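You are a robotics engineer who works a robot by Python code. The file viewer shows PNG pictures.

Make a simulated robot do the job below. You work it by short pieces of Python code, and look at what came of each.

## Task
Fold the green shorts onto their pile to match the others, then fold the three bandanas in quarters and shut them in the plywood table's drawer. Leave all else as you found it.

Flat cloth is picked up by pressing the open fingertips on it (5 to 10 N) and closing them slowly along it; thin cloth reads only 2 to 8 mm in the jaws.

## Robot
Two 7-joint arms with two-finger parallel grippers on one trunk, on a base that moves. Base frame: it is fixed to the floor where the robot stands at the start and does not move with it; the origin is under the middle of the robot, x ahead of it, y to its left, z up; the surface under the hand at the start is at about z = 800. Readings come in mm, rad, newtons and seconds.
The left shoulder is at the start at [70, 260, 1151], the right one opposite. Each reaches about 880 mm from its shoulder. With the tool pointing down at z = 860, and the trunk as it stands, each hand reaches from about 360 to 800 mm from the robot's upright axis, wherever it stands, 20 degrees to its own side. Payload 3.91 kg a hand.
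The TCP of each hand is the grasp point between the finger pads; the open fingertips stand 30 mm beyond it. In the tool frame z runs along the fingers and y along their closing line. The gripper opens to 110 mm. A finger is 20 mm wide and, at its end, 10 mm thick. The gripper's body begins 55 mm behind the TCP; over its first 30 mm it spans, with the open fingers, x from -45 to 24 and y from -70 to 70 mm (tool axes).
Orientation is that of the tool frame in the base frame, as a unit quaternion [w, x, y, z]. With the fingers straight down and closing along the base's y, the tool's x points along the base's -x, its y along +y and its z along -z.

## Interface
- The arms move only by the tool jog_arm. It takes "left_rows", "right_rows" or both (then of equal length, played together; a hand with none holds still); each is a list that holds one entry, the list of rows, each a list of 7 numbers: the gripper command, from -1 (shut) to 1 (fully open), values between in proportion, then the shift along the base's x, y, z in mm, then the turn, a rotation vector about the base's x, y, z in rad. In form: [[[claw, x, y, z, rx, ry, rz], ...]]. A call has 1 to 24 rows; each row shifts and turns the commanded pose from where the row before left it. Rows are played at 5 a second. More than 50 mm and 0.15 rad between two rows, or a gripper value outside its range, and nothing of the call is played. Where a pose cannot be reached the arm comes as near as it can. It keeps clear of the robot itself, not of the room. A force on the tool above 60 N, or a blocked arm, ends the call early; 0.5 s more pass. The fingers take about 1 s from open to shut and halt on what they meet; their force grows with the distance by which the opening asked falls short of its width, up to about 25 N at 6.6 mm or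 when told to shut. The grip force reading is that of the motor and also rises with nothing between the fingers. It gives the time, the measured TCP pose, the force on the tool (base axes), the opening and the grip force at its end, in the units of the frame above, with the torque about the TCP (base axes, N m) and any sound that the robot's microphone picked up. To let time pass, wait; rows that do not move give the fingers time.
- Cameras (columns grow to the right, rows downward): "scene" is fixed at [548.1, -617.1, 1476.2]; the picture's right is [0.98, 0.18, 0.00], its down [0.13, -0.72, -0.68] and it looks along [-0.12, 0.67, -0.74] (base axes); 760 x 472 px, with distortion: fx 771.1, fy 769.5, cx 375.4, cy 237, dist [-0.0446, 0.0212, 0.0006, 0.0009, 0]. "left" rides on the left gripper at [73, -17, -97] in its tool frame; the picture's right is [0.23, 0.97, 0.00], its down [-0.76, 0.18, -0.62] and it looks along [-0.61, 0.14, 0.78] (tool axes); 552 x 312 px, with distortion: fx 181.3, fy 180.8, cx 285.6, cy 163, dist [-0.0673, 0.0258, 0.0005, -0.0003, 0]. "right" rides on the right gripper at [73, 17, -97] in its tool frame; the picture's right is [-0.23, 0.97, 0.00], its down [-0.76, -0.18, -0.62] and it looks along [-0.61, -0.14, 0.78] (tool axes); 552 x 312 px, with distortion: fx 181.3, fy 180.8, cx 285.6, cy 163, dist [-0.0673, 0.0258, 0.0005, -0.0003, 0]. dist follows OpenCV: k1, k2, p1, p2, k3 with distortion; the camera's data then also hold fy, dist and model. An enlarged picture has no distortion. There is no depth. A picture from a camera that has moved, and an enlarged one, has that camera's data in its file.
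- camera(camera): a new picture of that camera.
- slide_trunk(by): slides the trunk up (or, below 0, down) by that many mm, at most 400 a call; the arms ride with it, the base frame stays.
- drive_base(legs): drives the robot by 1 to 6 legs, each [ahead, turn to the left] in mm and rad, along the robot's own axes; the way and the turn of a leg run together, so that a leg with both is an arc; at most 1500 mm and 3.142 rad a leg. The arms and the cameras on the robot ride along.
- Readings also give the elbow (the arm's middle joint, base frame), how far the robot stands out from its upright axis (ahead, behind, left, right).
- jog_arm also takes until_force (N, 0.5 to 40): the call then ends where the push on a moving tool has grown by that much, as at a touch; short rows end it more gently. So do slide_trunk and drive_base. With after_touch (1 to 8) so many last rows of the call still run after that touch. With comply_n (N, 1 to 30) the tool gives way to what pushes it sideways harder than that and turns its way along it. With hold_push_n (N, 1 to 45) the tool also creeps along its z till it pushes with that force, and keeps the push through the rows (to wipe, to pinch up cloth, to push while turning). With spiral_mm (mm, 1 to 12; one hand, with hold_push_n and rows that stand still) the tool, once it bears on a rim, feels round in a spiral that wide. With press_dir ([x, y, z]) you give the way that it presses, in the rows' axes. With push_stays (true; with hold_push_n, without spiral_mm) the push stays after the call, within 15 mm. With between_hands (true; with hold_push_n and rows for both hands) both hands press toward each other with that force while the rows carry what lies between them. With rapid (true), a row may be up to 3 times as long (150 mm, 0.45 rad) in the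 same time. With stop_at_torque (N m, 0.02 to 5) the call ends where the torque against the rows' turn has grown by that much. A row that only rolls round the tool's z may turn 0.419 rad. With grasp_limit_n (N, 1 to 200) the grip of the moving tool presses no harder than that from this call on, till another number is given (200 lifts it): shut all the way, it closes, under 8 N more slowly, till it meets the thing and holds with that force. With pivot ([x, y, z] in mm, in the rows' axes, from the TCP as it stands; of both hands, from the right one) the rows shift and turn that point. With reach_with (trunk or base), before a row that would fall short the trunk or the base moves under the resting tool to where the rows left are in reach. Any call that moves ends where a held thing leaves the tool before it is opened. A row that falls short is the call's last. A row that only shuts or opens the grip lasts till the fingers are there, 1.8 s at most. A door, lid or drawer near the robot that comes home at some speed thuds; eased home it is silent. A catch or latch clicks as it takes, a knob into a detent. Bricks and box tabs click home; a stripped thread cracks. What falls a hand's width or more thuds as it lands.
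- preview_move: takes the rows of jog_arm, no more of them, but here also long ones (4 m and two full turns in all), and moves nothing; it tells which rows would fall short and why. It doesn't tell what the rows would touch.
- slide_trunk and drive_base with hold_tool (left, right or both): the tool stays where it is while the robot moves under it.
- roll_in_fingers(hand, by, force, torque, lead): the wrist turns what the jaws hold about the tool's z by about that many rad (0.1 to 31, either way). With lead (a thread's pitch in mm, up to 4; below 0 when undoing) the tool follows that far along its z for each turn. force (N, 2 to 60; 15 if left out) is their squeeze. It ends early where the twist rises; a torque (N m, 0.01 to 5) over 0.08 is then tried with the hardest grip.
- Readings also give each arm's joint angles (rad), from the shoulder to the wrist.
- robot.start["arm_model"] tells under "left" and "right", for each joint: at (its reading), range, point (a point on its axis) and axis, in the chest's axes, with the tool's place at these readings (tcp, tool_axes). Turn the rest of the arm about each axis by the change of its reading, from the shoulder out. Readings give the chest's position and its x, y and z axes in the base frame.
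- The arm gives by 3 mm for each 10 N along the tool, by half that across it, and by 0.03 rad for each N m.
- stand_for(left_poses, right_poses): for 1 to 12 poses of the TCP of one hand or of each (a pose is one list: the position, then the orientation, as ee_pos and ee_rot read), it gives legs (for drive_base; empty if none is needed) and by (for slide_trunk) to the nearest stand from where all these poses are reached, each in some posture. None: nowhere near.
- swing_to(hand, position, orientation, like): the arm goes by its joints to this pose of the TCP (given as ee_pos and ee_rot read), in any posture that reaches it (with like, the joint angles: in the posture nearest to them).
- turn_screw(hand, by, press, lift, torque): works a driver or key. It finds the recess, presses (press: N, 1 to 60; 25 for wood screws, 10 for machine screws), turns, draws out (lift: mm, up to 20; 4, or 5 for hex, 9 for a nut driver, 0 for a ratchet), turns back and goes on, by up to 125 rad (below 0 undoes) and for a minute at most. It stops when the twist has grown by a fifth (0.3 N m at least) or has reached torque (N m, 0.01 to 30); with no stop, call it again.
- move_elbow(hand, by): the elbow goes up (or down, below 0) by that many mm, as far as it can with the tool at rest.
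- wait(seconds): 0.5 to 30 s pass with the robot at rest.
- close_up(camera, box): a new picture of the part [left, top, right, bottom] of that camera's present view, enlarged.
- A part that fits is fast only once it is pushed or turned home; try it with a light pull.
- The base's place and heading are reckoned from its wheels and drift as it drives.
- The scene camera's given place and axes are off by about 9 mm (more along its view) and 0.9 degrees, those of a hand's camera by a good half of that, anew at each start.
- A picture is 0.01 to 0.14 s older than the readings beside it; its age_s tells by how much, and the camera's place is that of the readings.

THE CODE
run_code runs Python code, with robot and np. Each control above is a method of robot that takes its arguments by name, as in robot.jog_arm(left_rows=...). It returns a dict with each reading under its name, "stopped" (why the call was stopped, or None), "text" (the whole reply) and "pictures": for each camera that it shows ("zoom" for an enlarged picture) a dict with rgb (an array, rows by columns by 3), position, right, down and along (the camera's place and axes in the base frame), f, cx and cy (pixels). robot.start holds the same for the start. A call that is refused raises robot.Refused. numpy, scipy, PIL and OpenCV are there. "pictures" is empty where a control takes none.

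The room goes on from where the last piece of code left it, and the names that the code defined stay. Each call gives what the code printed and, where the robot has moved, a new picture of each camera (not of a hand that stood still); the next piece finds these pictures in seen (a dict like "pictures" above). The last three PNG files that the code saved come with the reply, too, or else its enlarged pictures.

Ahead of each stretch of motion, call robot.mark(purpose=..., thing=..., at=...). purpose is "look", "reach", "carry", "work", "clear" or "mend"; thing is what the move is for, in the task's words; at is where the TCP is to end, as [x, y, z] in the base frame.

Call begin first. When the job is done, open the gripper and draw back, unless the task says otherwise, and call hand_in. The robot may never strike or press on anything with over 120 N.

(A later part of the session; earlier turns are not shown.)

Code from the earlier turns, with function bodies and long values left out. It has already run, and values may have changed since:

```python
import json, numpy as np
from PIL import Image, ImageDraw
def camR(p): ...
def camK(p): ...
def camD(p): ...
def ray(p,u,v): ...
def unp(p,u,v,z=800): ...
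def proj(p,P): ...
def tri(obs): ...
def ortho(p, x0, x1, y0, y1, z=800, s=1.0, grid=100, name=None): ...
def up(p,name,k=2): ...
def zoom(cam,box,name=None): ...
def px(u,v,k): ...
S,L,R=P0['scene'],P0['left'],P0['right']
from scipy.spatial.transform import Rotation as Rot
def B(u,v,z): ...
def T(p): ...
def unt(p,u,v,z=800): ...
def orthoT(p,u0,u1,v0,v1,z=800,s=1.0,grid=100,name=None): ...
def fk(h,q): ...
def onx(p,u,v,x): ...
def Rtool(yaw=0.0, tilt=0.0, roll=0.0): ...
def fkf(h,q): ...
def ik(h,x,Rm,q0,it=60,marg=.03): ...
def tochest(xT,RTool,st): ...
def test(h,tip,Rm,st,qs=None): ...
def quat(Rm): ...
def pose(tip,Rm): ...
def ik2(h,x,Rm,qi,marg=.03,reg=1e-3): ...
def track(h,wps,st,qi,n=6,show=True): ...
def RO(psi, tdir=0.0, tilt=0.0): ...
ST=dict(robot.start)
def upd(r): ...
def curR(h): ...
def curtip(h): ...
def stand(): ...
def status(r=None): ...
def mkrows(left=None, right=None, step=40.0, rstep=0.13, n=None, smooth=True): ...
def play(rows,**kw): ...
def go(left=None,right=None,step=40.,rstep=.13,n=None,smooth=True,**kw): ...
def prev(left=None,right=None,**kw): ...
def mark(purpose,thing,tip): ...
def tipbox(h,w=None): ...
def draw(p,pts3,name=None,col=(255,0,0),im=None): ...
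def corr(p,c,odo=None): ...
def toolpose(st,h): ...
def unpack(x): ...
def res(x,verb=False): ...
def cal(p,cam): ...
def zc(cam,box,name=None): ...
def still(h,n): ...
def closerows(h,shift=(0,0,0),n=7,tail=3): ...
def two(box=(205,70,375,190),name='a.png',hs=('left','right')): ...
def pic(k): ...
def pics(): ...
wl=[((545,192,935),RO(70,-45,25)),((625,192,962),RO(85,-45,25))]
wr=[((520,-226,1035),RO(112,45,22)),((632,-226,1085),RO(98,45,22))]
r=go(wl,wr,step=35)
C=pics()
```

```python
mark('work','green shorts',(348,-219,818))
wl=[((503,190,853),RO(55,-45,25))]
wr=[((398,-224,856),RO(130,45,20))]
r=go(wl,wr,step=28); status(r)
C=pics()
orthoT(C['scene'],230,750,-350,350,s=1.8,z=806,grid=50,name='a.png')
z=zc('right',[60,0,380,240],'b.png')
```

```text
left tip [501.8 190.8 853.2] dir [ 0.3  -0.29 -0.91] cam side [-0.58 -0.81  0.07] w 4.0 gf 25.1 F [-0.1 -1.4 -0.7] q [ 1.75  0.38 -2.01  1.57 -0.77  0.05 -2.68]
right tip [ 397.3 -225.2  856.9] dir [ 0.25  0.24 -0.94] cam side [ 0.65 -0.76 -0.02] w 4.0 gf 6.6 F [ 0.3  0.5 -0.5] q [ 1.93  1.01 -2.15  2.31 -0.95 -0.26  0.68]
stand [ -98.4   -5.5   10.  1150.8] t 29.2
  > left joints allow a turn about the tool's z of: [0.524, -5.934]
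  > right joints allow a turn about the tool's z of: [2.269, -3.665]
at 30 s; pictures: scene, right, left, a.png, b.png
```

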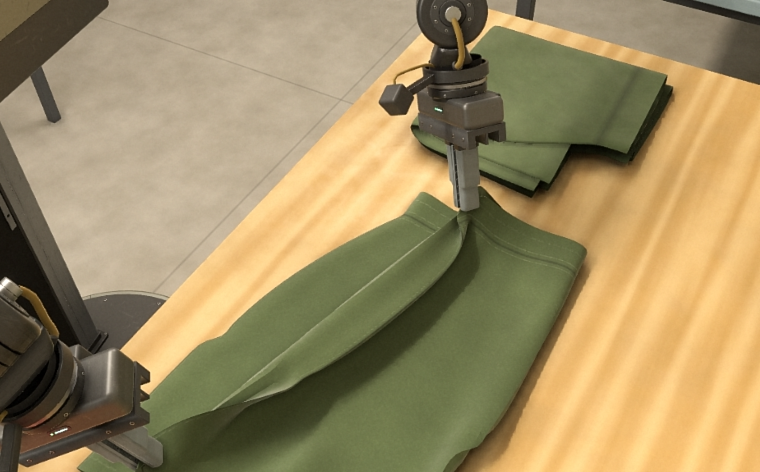

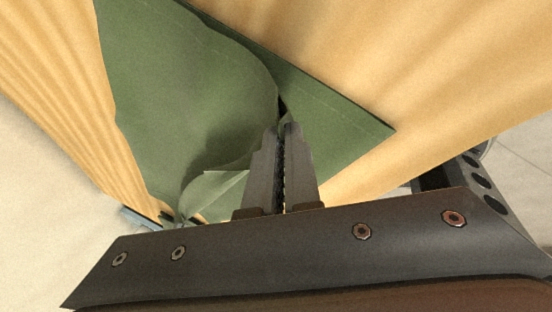

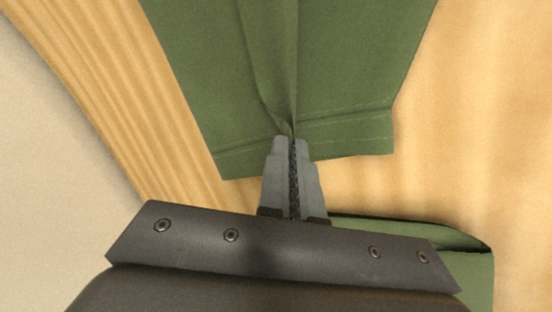

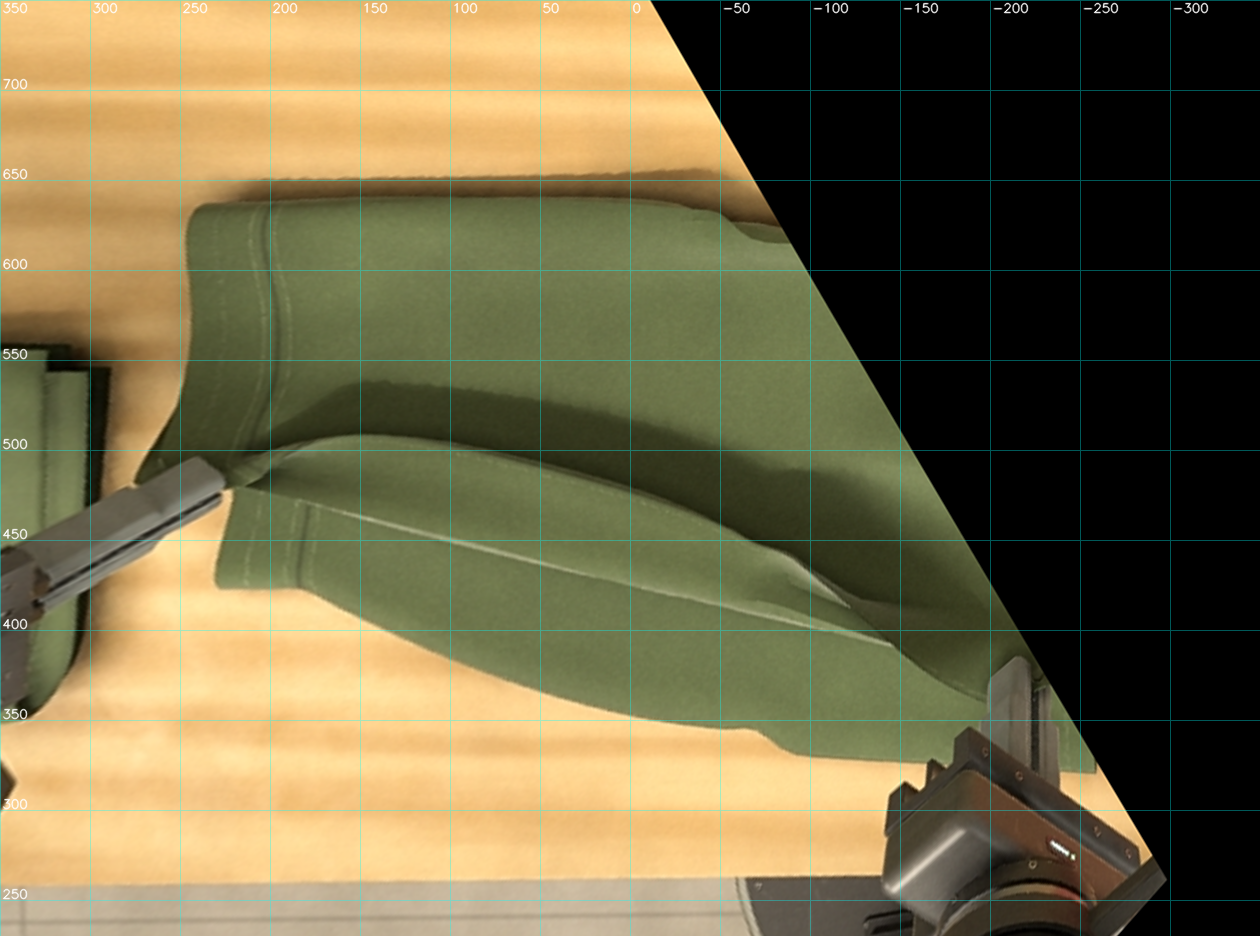

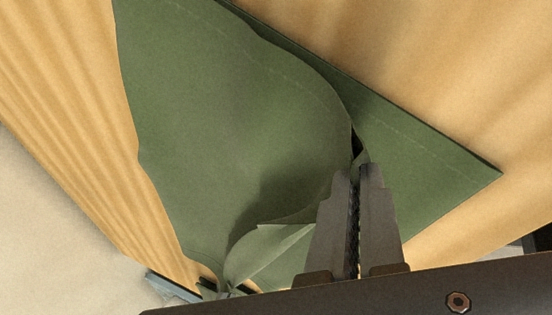

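```python
wl=[((453,186,818),RO(45,-45,30))]
wr=[((346,-223,818),RO(135,45,20))]
prev(wl,wr)
r=go(wl,wr,step=18); status(r)
C=pics()
orthoT(C['scene'],230,750,-350,350,s=1.8,z=810,grid=50,name='a.png')
z=zc('right',[60,0,380,240],'b.png')
```

```text
2 rows: every row is in reach
left tip [453.2 186.5 818.5] dir [ 0.35 -0.36 -0.86] cam side [-0.71 -0.7   0.  ] w 4.0 gf 24.8 F [ 0.  -0.3 -0.4] q [ 1.68  0.49 -2.05  1.8  -0.63 -0.16 -2.86]
right tip [ 346.  -222.8  818.2] dir [ 0.24  0.24 -0.94] cam side [ 0.71 -0.71  0.  ] w 4.0 gf 6.7 F [ 0.4 -0.2 -0.5] q [ 1.78  1.02 -2.14  2.44 -0.95 -0.44  0.65]
stand [ -98.4   -5.5   10.  1150.8] t 31.7
  > left joints allow a turn about the tool's z of: [0.175, -6.109]
  > right joints allow a turn about the tool's z of: [2.269, -3.665]
at 32 s; pictures: scene, right, left, a.png, b.png
```

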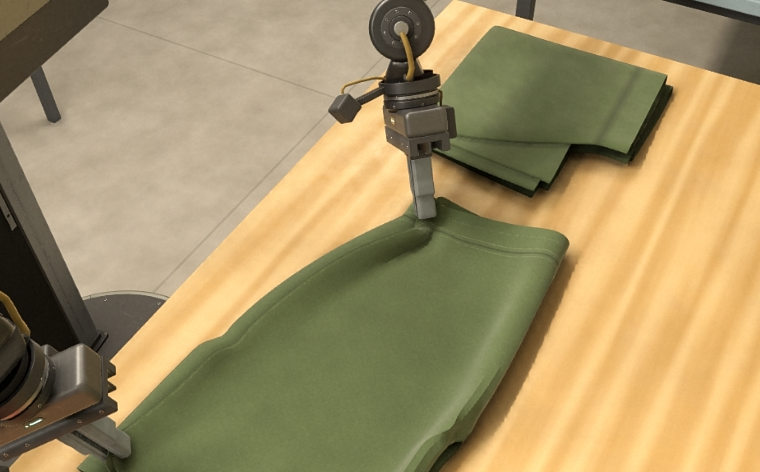

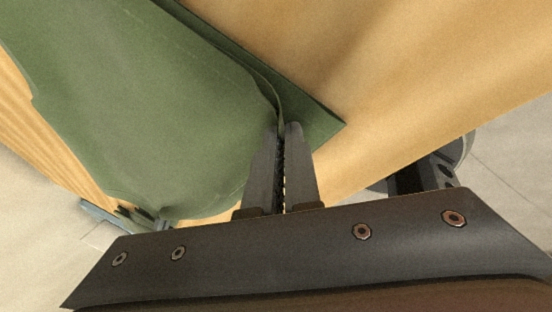

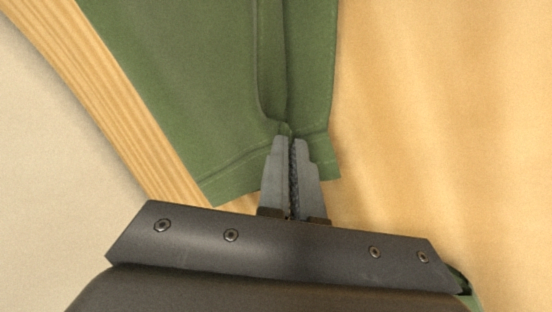

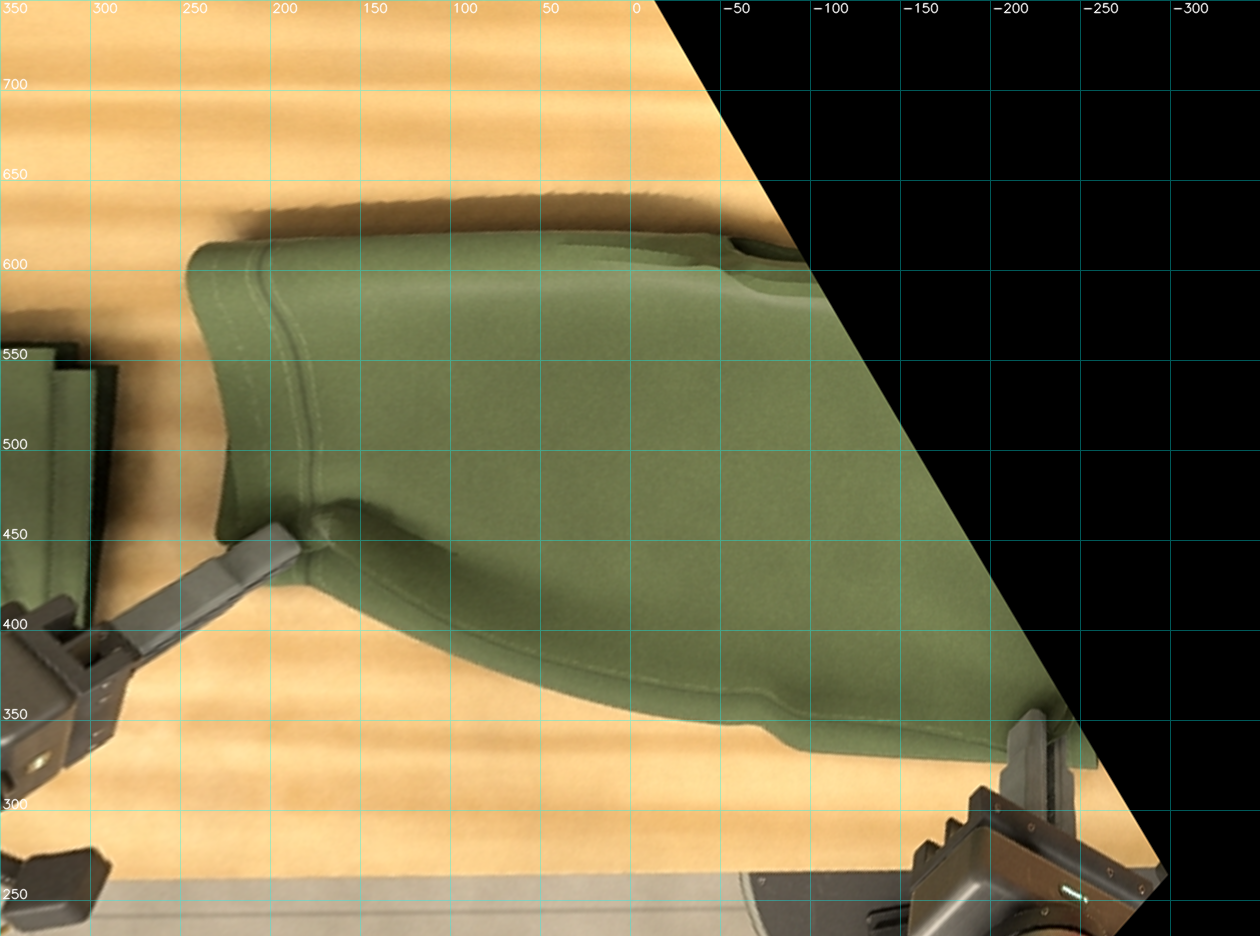

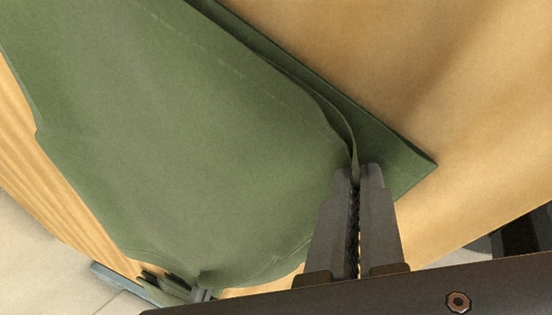

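```python
r=go([((445,189,819),None,0)],[((338,-230,818),None,0)],n=2)
mark('clear','green shorts',(330,-250,880))
r=go([((443,191,822),None,26)],[((336,-232,820),None,26)],n=3)
r=go([((412,222,850),None,34),((420,215,905),RO(70,-45,20),55)],[((308,-260,848),None,34),((315,-262,895),RO(150,30,12),55)],step=30); status(r)
C=pics()
orthoT(C['scene'],230,750,-350,350,s=1.8,z=810,grid=50,name='a.png')
z=zc('right',[60,0,420,220],'b.png')
```

```text
left tip [421.3 212.  836.4] dir [ 0.36 -0.36 -0.86] cam side [-0.71 -0.7  -0.  ] w 30.4 gf 0.0 F [ 0.2 -0.6 -0.8] q [ 1.74  0.59 -2.08  1.95 -0.63 -0.19 -2.84]
right tip [ 323.2 -245.7  829.8] dir [ 0.23  0.24 -0.94] cam side [ 0.71 -0.71 -0.01] w 29.6 gf 0.1 F [ 0.1 -0.8 -0.5] q [ 2.09  1.   -2.57  2.51 -0.71 -0.45  0.58]
stand [ -98.5   -5.6   10.  1150.3] t 35.0
  > right hand out of reach, approached as far as the arm can: row 1 (row 1: joint 3, 4 at its end (1 is at the shoulder); short by 10.0 mm and 0.0 rad)
  > left joints allow a turn about the tool's z of: [0.175, -5.934]
  > right joints allow a turn about the tool's z of: [2.269, -3.491]
at 35 s; pictures: scene, right, left, a.png, b.png
```

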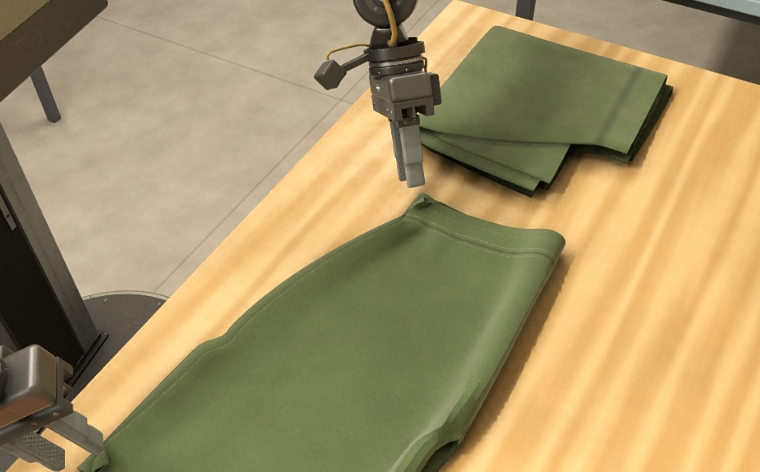

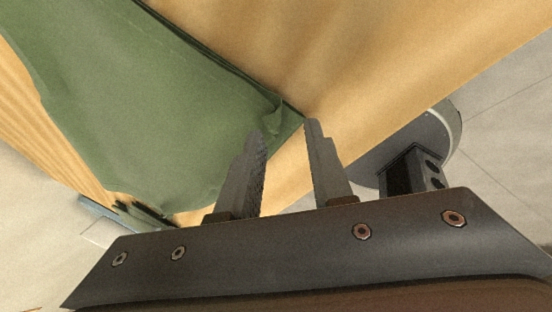

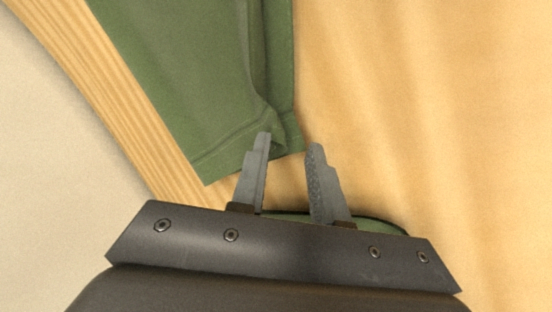

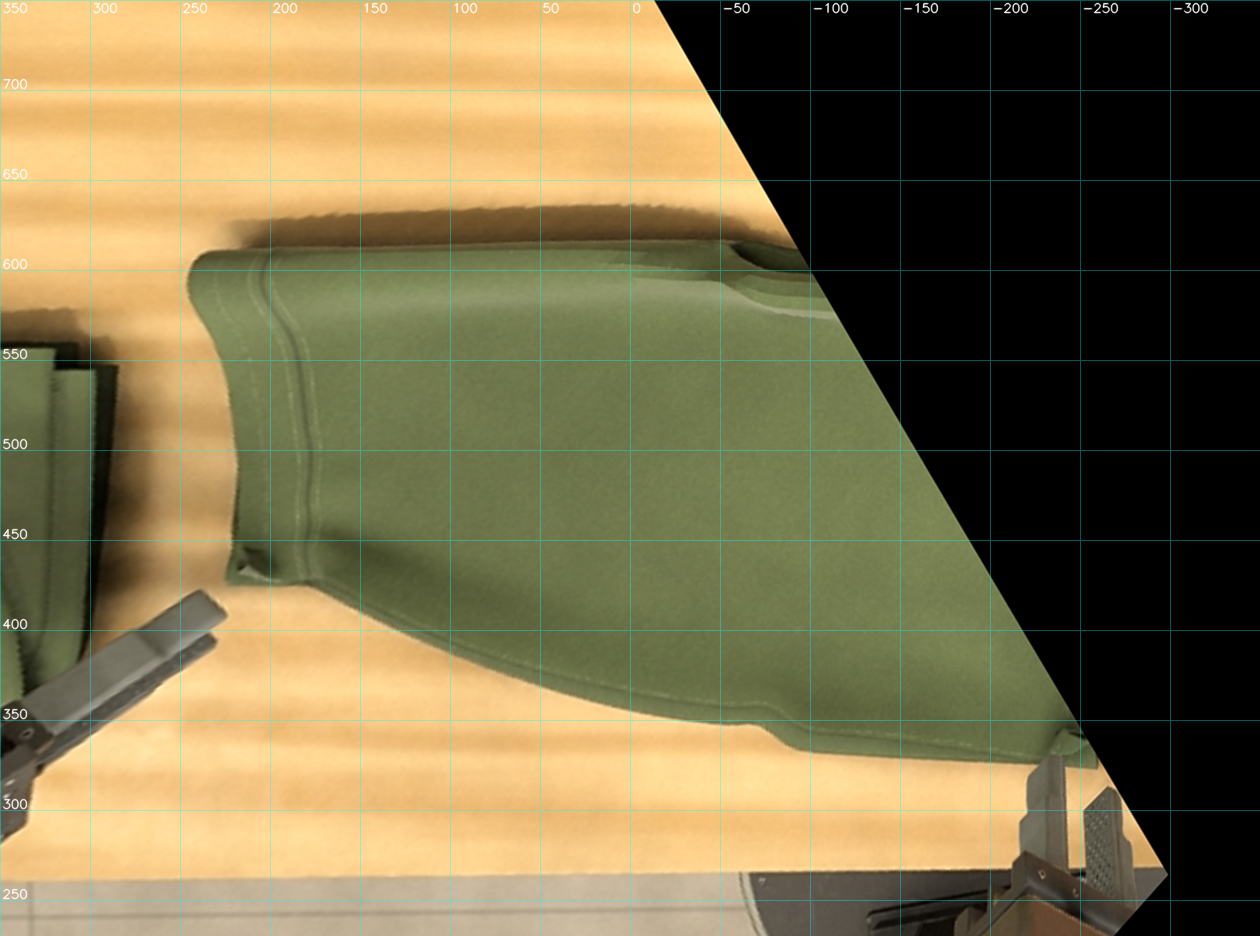

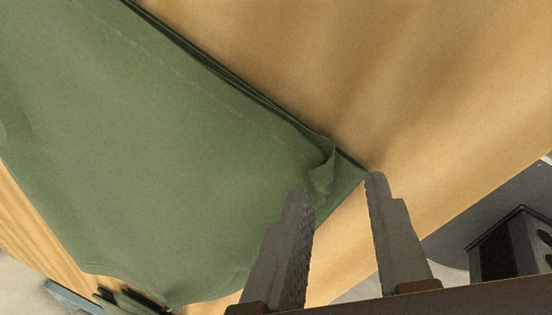

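```python
z=zc('scene',[390,175,470,235],'a.png')
z=zc('right',[235,80,325,150],'b.png')
z=zc('left',[230,90,330,170],'c.png')
```

```text
at 35 s; pictures: a.png, b.png, c.png
```

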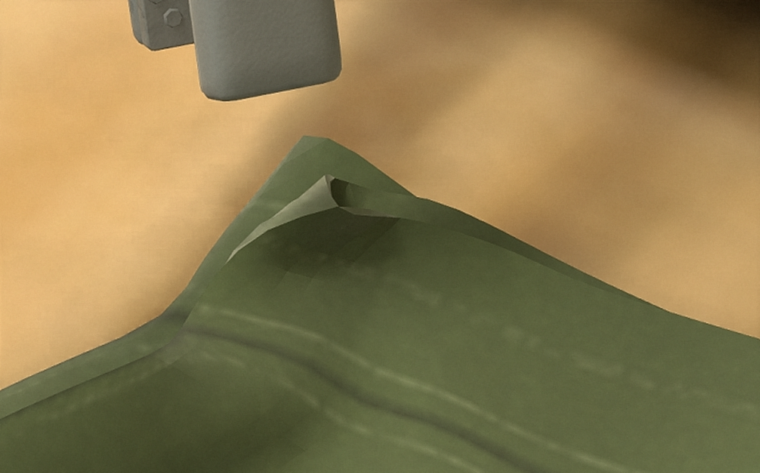

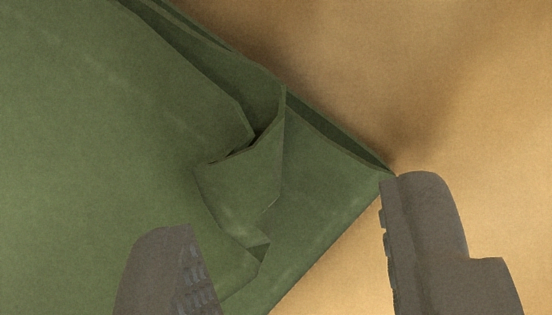

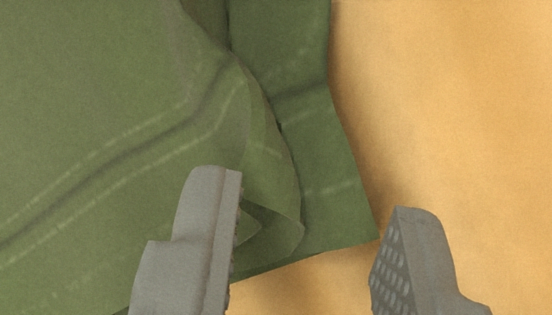

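```python
def qnow(h): return np.array(ST[h+'_joint angles'])
stn=stand()
RLh=RO(180,0,22); RRh=RO(180,0,8)
st3=(-55,-5,np.radians(-8),1150)
ql,_=track('left',[((500,100,900),RO(120,-20,22)),((541,-31,890),RO(198,18,22))],stn,qnow('left'))
ql,_=track('left',[((570,-232,800),RLh),((570,-47,990),RLh),((570,140,830),RLh),((600,-30,800),RLh)],st3,ql)
qr,_=track('right',[((350,-235,885),RRh)],stn,qnow('right'))
qr,_=track('right',[((365,-232,800),RRh),((365,-47,990),RRh),((365,140,830),RRh),((375,-30,800),RRh)],st3,qr)
Cs=cal(S,'scene')
# pile measures
for n,q,z_ in [('fold left',(497,26),830),('waist left',(667,75),830),('waist right',(629,153),830),('fold right',(412,126),830),('hem a',(551,183),820),('hem b',(533,197),803),('low waist left',(673,86),815)]: print(n,unt(Cs,*q,z_).round(0))
orthoT(C['right'],250,700,-350,0,s=2,z=806,grid=50,name='a.png')
```

```text
left [500 100 900] err 0 worst 0 [ 1.79  0.11 -1.85  1.54 -1.09 -0.08 -1.35] elbow [442. 273.  75.]
left [541 -31 890] err 25 worst 25 [ 1.61 -0.37 -1.56  0.82 -1.44 -0.35 -0.28] elbow [411.  94.  12.]
left [ 570 -232  800] err 26 worst 26 [ 1.01 -0.37 -0.68  0.79 -0.84 -1.42 -1.43] elbow [ 376.  105. -162.]
left [570 -47 990] err 90 worst 90 [ 1.46 -0.36  0.18  0.41 -1.44 -1.98 -1.3 ] elbow [427. 133.  -9.]
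left [570 140 830] err 4 worst 60 [ 0.51  0.03 -0.15  1.86  0.   -1.98 -2.86] elbow [ 281.  268. -316.]
left [600 -30 800] err 0 worst 0 [ 0.69 -0.11 -0.5   1.44  0.03 -1.78 -2.54] elbow [ 329.  204. -272.]
right [ 350 -235  885] err 0 worst 4 [ 2.23  0.67 -2.47  2.43 -0.93 -0.11  0.14] elbow [ 328. -479.  172.]
right [ 365 -232  800] err 0 worst 0 [ 1.91  0.28 -2.35  2.15 -0.83 -0.2   0.01] elbow [ 426. -342.  103.]
right [365 -47 990] err 0 worst 0 [ 2.29 -0.07 -1.95  1.98 -0.94  0.37  0.35] elbow [ 359. -206.  240.]
right [365 140 830] err 45 worst 45 [ 1.53 -0.37 -1.62  1.46 -1.44 -0.17  0.1 ] elbow [411. -94. -14.]
right [375 -30 800] err 0 worst 25 [ 1.55 -0.1  -1.75  1.78 -1.42 -0.2   0.16] elbow [ 443. -193.  -14.]
fold left [364. 587. 830.]
waist left [624. 595. 830.]
waist right [629. 402. 830.]
fold right [366. 310. 830.]
hem a [561. 310. 820.]
hem b [547. 294. 803.]
low waist left [637. 596. 815.]
at 35 s; pictures: a.png
```

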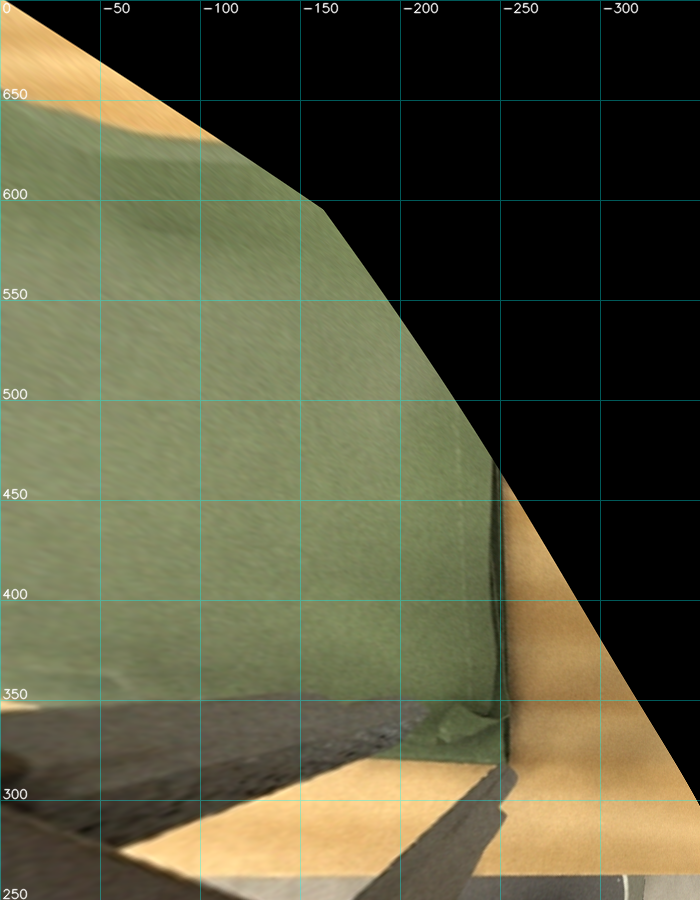

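```python
SEED={'left':[np.array([1.8,.1,-1.9,1.4,-1.0,.1,-.5]),np.array([1.8,.3,-2.1,1.4,-.8,.1,-2.])],'right':[np.array([1.9,.1,-2.1,1.6,-.9,.1,.2]),np.array([1.9,.3,-2.1,1.4,-.8,.1,2.])]}
def feas(h,tip,Rm,st,marg=.08):
    best=(1e9,None)
    for s_ in SEED[h]:
        q,ep,er=ik2(h,*tochest(np.array(tip,float)-30*Rm[:,2],Rm,st),s_,marg=marg,reg=3e-3)
        c=ep+100*er+(50 if q[2]>-1.2 else 0)
        if c<best[0]: best=(c,q)
        if c<1.5: break
    return best
for ub in (-100,-60,-20):
  for hdg in (-25,-18,-10,0,5,12):
    s_=(ub,-10,np.radians(hdg),1150)
    f=lambda h,t,Rm: int(round(feas(h,t,Rm,s_)[0]))
    print(ub,hdg,'pick',f('left',(565,-232,800),RO(180,0,15)),f('right',(365,-232,800),RO(180,0,0)),'apex',f('left',(565,-47,990),RO(180,0,15)),f('right',(365,-47,990),RO(180,0,0)),
      'place',f('left',(565,133,830),RO(180,0,15)),f('right',(365,133,830),RO(180,0,0)),'carry',f('left',(585,-25,800),RO(180,0,15)),f('right',(375,-25,800),RO(180,0,0)))
```

```text
-100 -25 pick 0 0 apex 0 26 place 0 153 carry 0 48
-100 -18 pick 14 0 apex 0 0 place 0 115 carry 0 11
-100 -10 pick 94 0 apex 0 0 place 0 72 carry 0 0
-100 0 pick 104 0 apex 0 0 place 0 18 carry 0 0
-100 5 pick 133 0 apex 23 0 place 0 0 carry 60 0
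-100 12 pick 174 0 apex 59 0 place 0 0 carry 104 0
-60 -25 pick 0 0 apex 0 11 place 0 145 carry 0 35
-60 -18 pick 0 0 apex 0 0 place 0 109 carry 0 1
-60 -10 pick 86 0 apex 0 0 place 0 67 carry 0 0
-60 0 pick 91 0 apex 0 0 place 0 15 carry 0 0
-60 5 pick 119 0 apex 4 0 place 0 0 carry 0 0
-60 12 pick 159 0 apex 40 0 place 0 0 carry 34 0
-20 -25 pick 0 0 apex 0 0 place 0 139 carry 0 27
-20 -18 pick 0 0 apex 0 0 place 0 106 carry 0 0
-20 -10 pick 28 0 apex 0 0 place 0 66 carry 0 0
-20 0 pick 82 0 apex 0 0 place 0 17 carry 0 0
-20 5 pick 109 0 apex 0 0 place 0 0 carry 0 0
-20 12 pick 148 12 apex 24 0 place 0 0 carry 16 0
at 35 s; pictures: none, as the robot has not moved
```

```python
def future(legs,s=None):
    u,v,h,zc_=s or stand()
    for a,t in legs:
        c=a if abs(t)<1e-6 else 2*a/t*np.sin(t/2)
        u+=c*np.cos(h+t/2);v+=c*np.sin(h+t/2);h+=t
    return (u,v,h,zc_)
def back(tip,Rm,sf):
    x,Rc=tochest(tip,Rm,sf); u,v,h,zc_=stand(); Rz=Rot.from_euler('z',h).as_matrix()
    return Rz@x+[u,v,zc_],Rz@Rc
legs=[[45,np.radians(-30)]]; sf=future(legs); print(sf)
RLh=RO(180,0,15); RRh=RO(180,0,0)
tL,RL_=back((540,-225,895),RLh,sf); print(tL)
wl=[((440,195,900),RO(75,-40,20),50),(tL,RL_,60)]
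wr=[((345,-243,860),RO(145,45,8),45),((365,-232,890),RRh,60)]
r=prev(wl,wr)
if 'every row' in r['text']:
    mark('reach','green shorts',(565,-232,800))
    r=go(wl,wr,step=45,rstep=.14); status(r)
    if not r['stopped']:
        r=upd(robot.drive_base(legs=legs,hold_tool='right')); status(r)
```

```text
(np.float64(-54.217834744792846), np.float64(-9.43097947461485), np.float64(-0.34851424220741023), 1150.3)
[523.85385612 104.84260286 895.        ]
23 rows: every row is in reach
left tip [523.8 104.7 895.2] dir [ 0.23  0.13 -0.96] cam side [0.83 0.48 0.26] w 60.3 gf 0.0 F [-0.2  0.2  0.1] q [ 1.84 -0.18 -2.04  1.11 -1.24  0.2   0.08]
right tip [ 365.3 -232.4  889.9] dir [ 0.  0. -1.] cam side [ 1. -0.  0.] w 59.4 gf 0.0 F [-0.3 -0.4  0.1] q [ 2.08  0.77 -2.19  2.26 -1.15  0.12  0.02]
stand [ -98.4   -5.5   10.  1151.1] t 39.6
  > left joints allow a turn about the tool's z of: [3.491, -2.967]
  > right joints allow a turn about the tool's z of: [2.967, -2.967]
left tip [ 540.3 -227.9  894.7] dir [ 0.26 -0.   -0.96] cam side [ 0.96 -0.    0.26] w 60.3 gf 0.0 F [-0.1 -0.8  0.1] q [ 1.84 -0.18 -2.03  1.11 -1.24  0.19  0.08]
right tip [ 364.6 -233.3  890. ] dir [-0. -0. -1.] cam side [ 1. -0. -0.] w 59.4 gf 0.1 F [-0.1 -0.   0. ] q [ 1.96  0.12 -2.02  1.87 -1.09  0.26 -0.2 ]
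stand [ -55.   -12.1  -20.1 1150.6] t 44.7
at 45 s; pictures: scene, right, left
```

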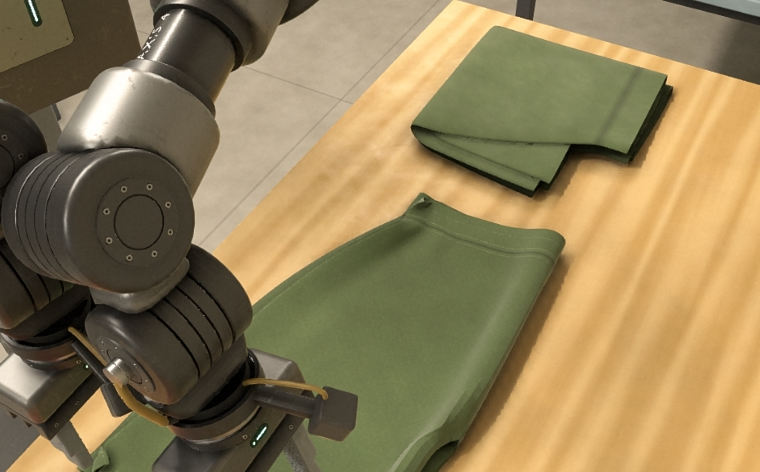

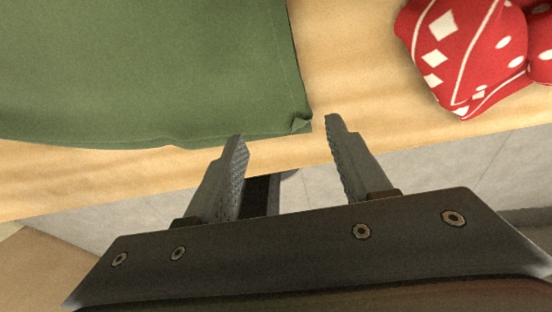

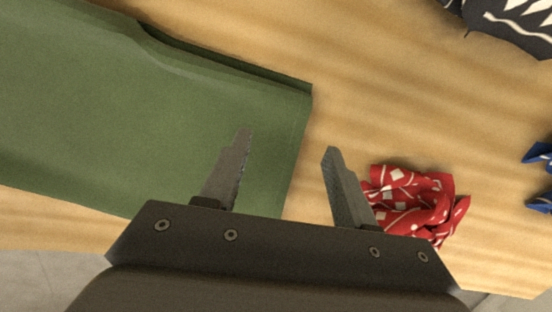

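```python
C=pics()
a=orthoT(C['left'],280,680,-380,-60,s=2,z=806,grid=50)
b=orthoT(C['right'],280,680,-380,-60,s=2,z=806,grid=50)
Image.fromarray(np.hstack([a,b])).save('a.png')
```

```text
at 45 s; pictures: a.png
```

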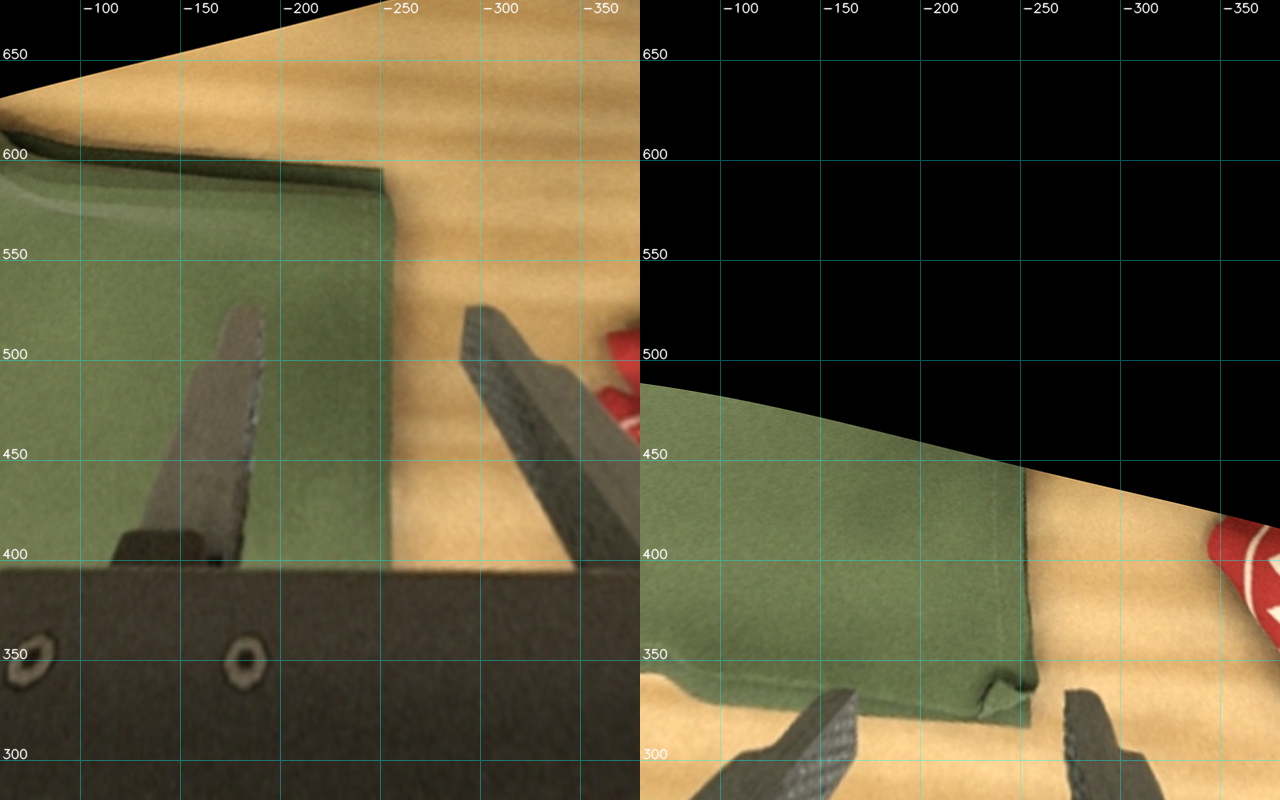

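```python
def lean(Rm,tdir,tilt):
    a=np.radians(tdir); ax=np.array([np.sin(a),-np.cos(a),0]); return Rot.from_rotvec(ax*np.radians(tilt)).as_matrix()@Rm
RLp=lean(RLh,90,5); RRp=lean(RRh,90,5)
wl=[((560,-233,816),RLp,56)]; wr=[((364,-233,814),RRp,56)]
r=prev(wl,wr)
if 'every row' in r['text']:
    r=go(wl,wr,step=22)
    r=play({h:still(h,7) for h in('left','right')},hold_push_n=8,push_stays=True); status(r)
    print(T(ST['left_torque']),T(ST['right_torque']))
    _=two()
```

```text
3 rows: every row is in reach
left tip [ 562.7 -232.   805.3] dir [ 0.26  0.08 -0.96] cam side [ 0.97 -0.02  0.26] w 57.1 gf 0.0 F [-1.6 -0.5  6.8] q [ 1.63 -0.34 -2.24  0.71 -1.19  0.28 -0.09]
right tip [ 363.8 -232.1  802.5] dir [ 0.01  0.08 -1.  ] cam side [1.   0.   0.01] w 56.7 gf 0.4 F [ 0.5 -2.2  9.7] q [ 1.76  0.15 -2.08  1.82 -0.99  0.09 -0.28]
stand [ -55.   -12.1  -20.1 1150.8] t 47.5
  > left joints allow a turn about the tool's z of: [0.175, -3.665]
  > right joints allow a turn about the tool's z of: [0.873, -2.793]
[-0.08607112  0.03304184 -0.01      ] [-0.3033873  -0.01249578  0.03      ]
at 48 s; pictures: scene, right, left, a.png
```

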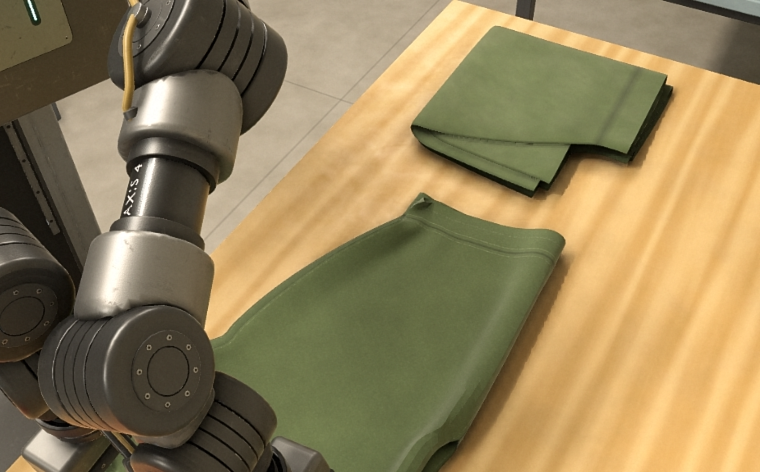

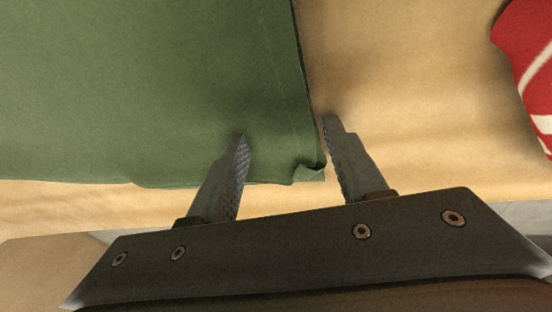

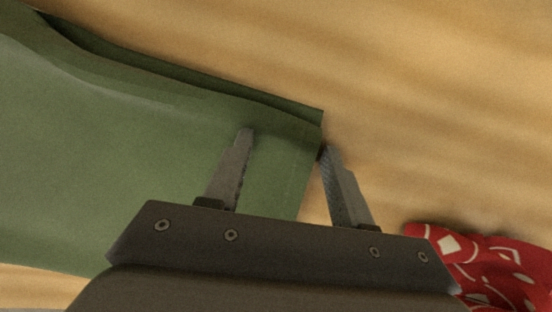

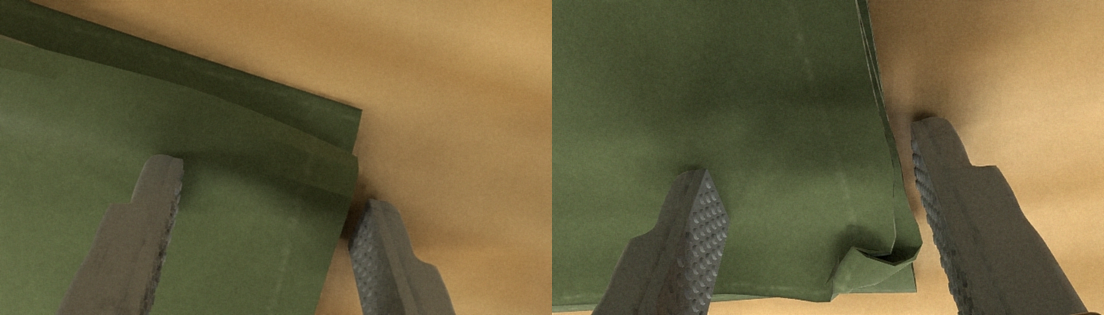

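```python
mark('work','green shorts',(560,133,830))
r=play({'left':closerows('left',(0,18,0),n=8,tail=4),'right':closerows('right',(0,18,0),n=8,tail=4)},hold_push_n=8); status(r)
_=two(name='a.png')
tl=curtip('left');tr=curtip('right')
r=go([(tl+[0,45,55],RLh)],[(tr+[0,45,55],RRh)],step=20); status(r)
_=two(box=(150,20,400,200),name='b.png')
```

```text
left tip [ 562.4 -214.8  805.8] dir [ 0.26  0.08 -0.96] cam side [ 0.97 -0.02  0.26] w 6.7 gf 11.5 F [-2.8 -2.   9.1] q [ 1.65 -0.27 -2.19  0.83 -1.2   0.22 -0.06]
right tip [ 364.3 -214.5  804.8] dir [ 0.01  0.09 -1.  ] cam side [1.   0.   0.01] w 12.6 gf 22.6 F [ 1.6 -2.   7.4] q [ 1.76  0.12 -2.06  1.81 -1.    0.09 -0.26]
stand [ -55.   -12.1  -20.1 1150.6] t 50.3
  > left joints allow a turn about the tool's z of: [0.698, -3.316]
  > right joints allow a turn about the tool's z of: [2.618, -2.793]
left tip [ 562.9 -169.   856.9] dir [ 0.26  0.   -0.97] cam side [ 0.97 -0.    0.26] w 4.2 gf 24.8 F [-2.2 -1.1 -0.1] q [ 1.78 -0.01 -2.04  1.27 -1.2   0.07  0.08]
right tip [ 364.1 -169.1  856.4] dir [-0.  0. -1.] cam side [ 1. -0. -0.] w 11.3 gf 19.9 F [ 1.9 -0.3  0. ] q [ 1.86 -0.03 -1.97  1.8  -1.11  0.2  -0.11]
stand [ -55.   -12.1  -20.1 1150.5] t 51.5
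  > left joints allow a turn about the tool's z of: [3.316, -2.967]
  > right joints allow a turn about the tool's z of: [3.142, -3.142]
at 52 s; pictures: scene, right, left, a.png, b.png
```

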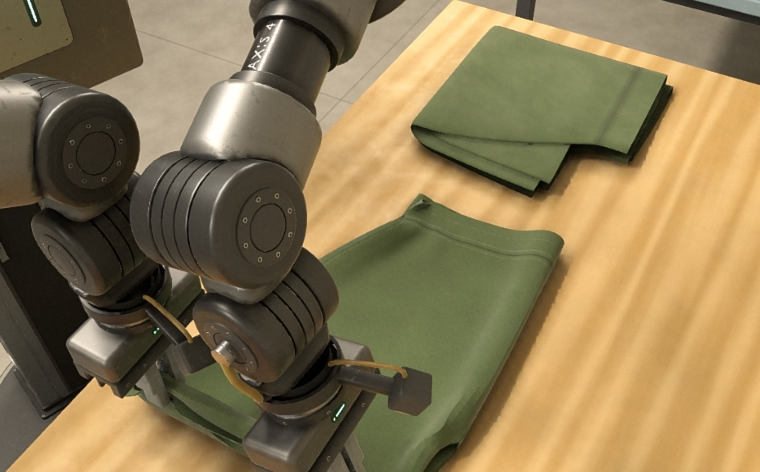

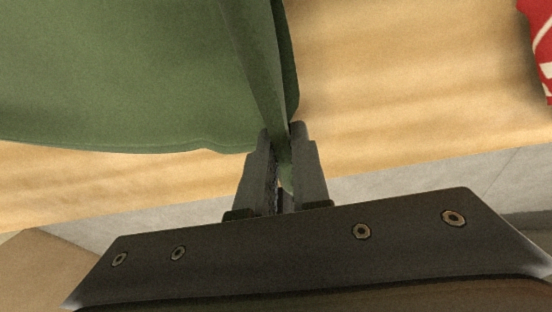

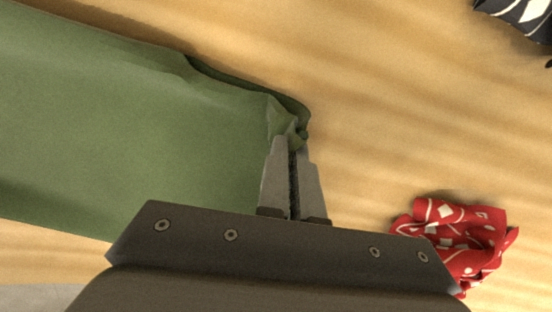

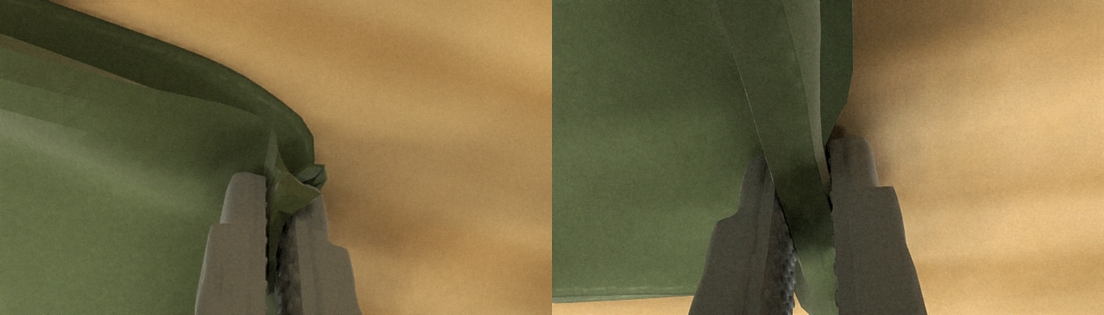

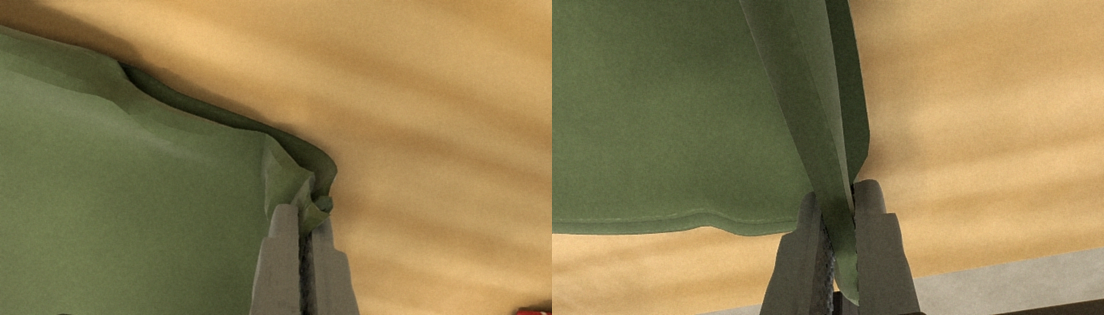

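```python
wl=[((560,-52,958),RLh)]; wr=[((365,-52,958),RRh)]
r=prev(wl,wr)
if 'every row' in r['text']:
    r=go(wl,wr,step=28); status(r)
    if not r['stopped']:
        r=upd(robot.drive_base(legs=[[10,np.radians(23)]],hold_tool='both')); status(r)
_=two(box=(120,0,440,220),name='b.png')
```

```text
4 rows: every row is in reach
left tip [561.7 -52.6 957.4] dir [ 0.26  0.   -0.97] cam side [ 0.97 -0.    0.26] w 4.2 gf 24.9 F [-0.5 -0.7  0.1] q [ 2.05  0.3  -2.04  1.7  -1.24  0.14  0.14]
right tip [365.2 -52.3 957.6] dir [ 0.  0. -1.] cam side [1. 0. 0.] w 11.3 gf 20.0 F [-0.1 -0.1 -0.4] q [ 2.05 -0.26 -1.78  1.62 -1.21  0.44 -0.01]
stand [ -55.   -12.1  -20.1 1150.1] t 53.5
  > left joints allow a turn about the tool's z of: [3.316, -2.793]
  > right joints allow a turn about the tool's z of: [2.967, -2.094]
left tip [561.5 -50.2 957.8] dir [ 0.25 -0.   -0.97] cam side [ 0.97 -0.    0.25] w 4.2 gf 25.0 F [-0.2 -0.6 -0.3] q [ 1.99 -0.26 -2.02  1.16 -1.16  0.34 -0.17]
right tip [365.1 -51.1 957.4] dir [-0.  0. -1.] cam side [ 1.    0.01 -0.  ] w 11.3 gf 20.1 F [ 0.1 -0.3 -0.5] q [ 2.02  0.17 -1.76  2.1  -1.25  0.33  0.41]
stand [ -45.4  -11.9    3.  1150.7] t 57.9
at 58 s; pictures: scene, right, left, b.png
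```

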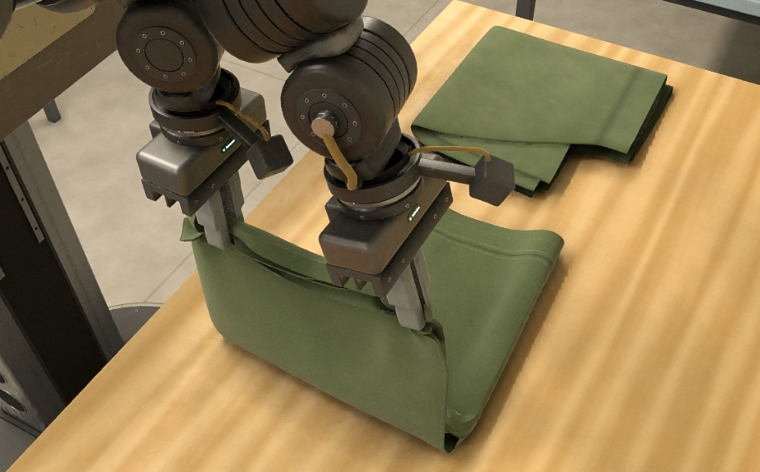

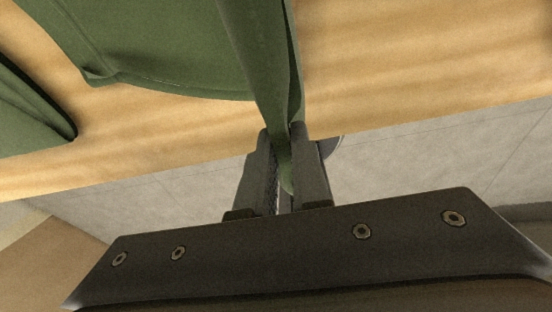

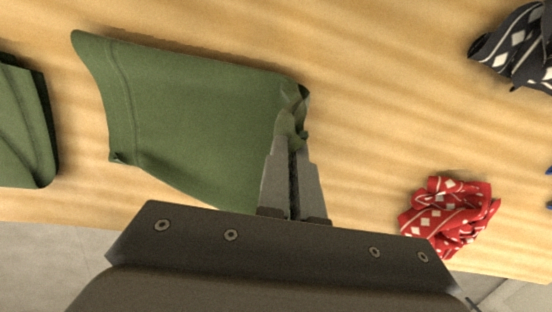

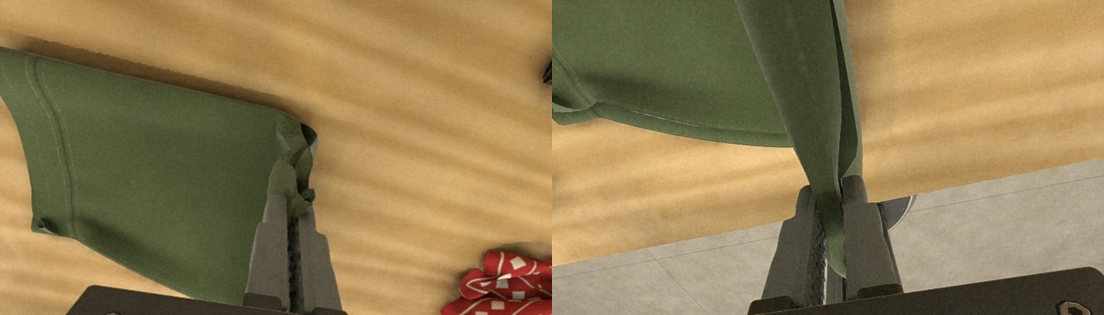

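```python
wl=[((562,85,848),lean(RLh,-90,15)),((562,112,832),lean(RLh,-90,20))]
wr=[((365,85,845),lean(RRh,-90,6)),((365,112,825),lean(RRh,-90,6))]
r=prev(wl,wr)
if 'every row' in r['text']:
    r=go(wl,wr,step=25); status(r)
C=pics()
orthoT(C['scene'],230,750,-150,350,s=1.8,z=815,grid=50,name='a.png')
_=two(box=(120,0,440,220),name='b.png')
```

```text
6 rows: every row is in reach
left tip [561.8 112.3 832. ] dir [ 0.26 -0.33 -0.91] cam side [0.97 0.09 0.24] w 4.2 gf 24.7 F [-0.3  0.1 -0.5] q [ 1.72  0.39 -2.04  1.62 -0.74  0.   -0.33]
right tip [365.2 112.  825.1] dir [-0.   -0.1  -0.99] cam side [ 1.  0. -0.] w 11.3 gf 20.1 F [0.6 0.2 0.6] q [ 1.8  -0.4  -2.    1.46 -1.18  0.3   0.33]
stand [ -45.4  -11.9    3.  1150.8] t 60.3
  > left joints allow a turn about the tool's z of: [2.793, -3.665]
  > right joints allow a turn about the tool's z of: [2.793, -3.316]
at 60 s; pictures: scene, right, left, a.png, b.png
```

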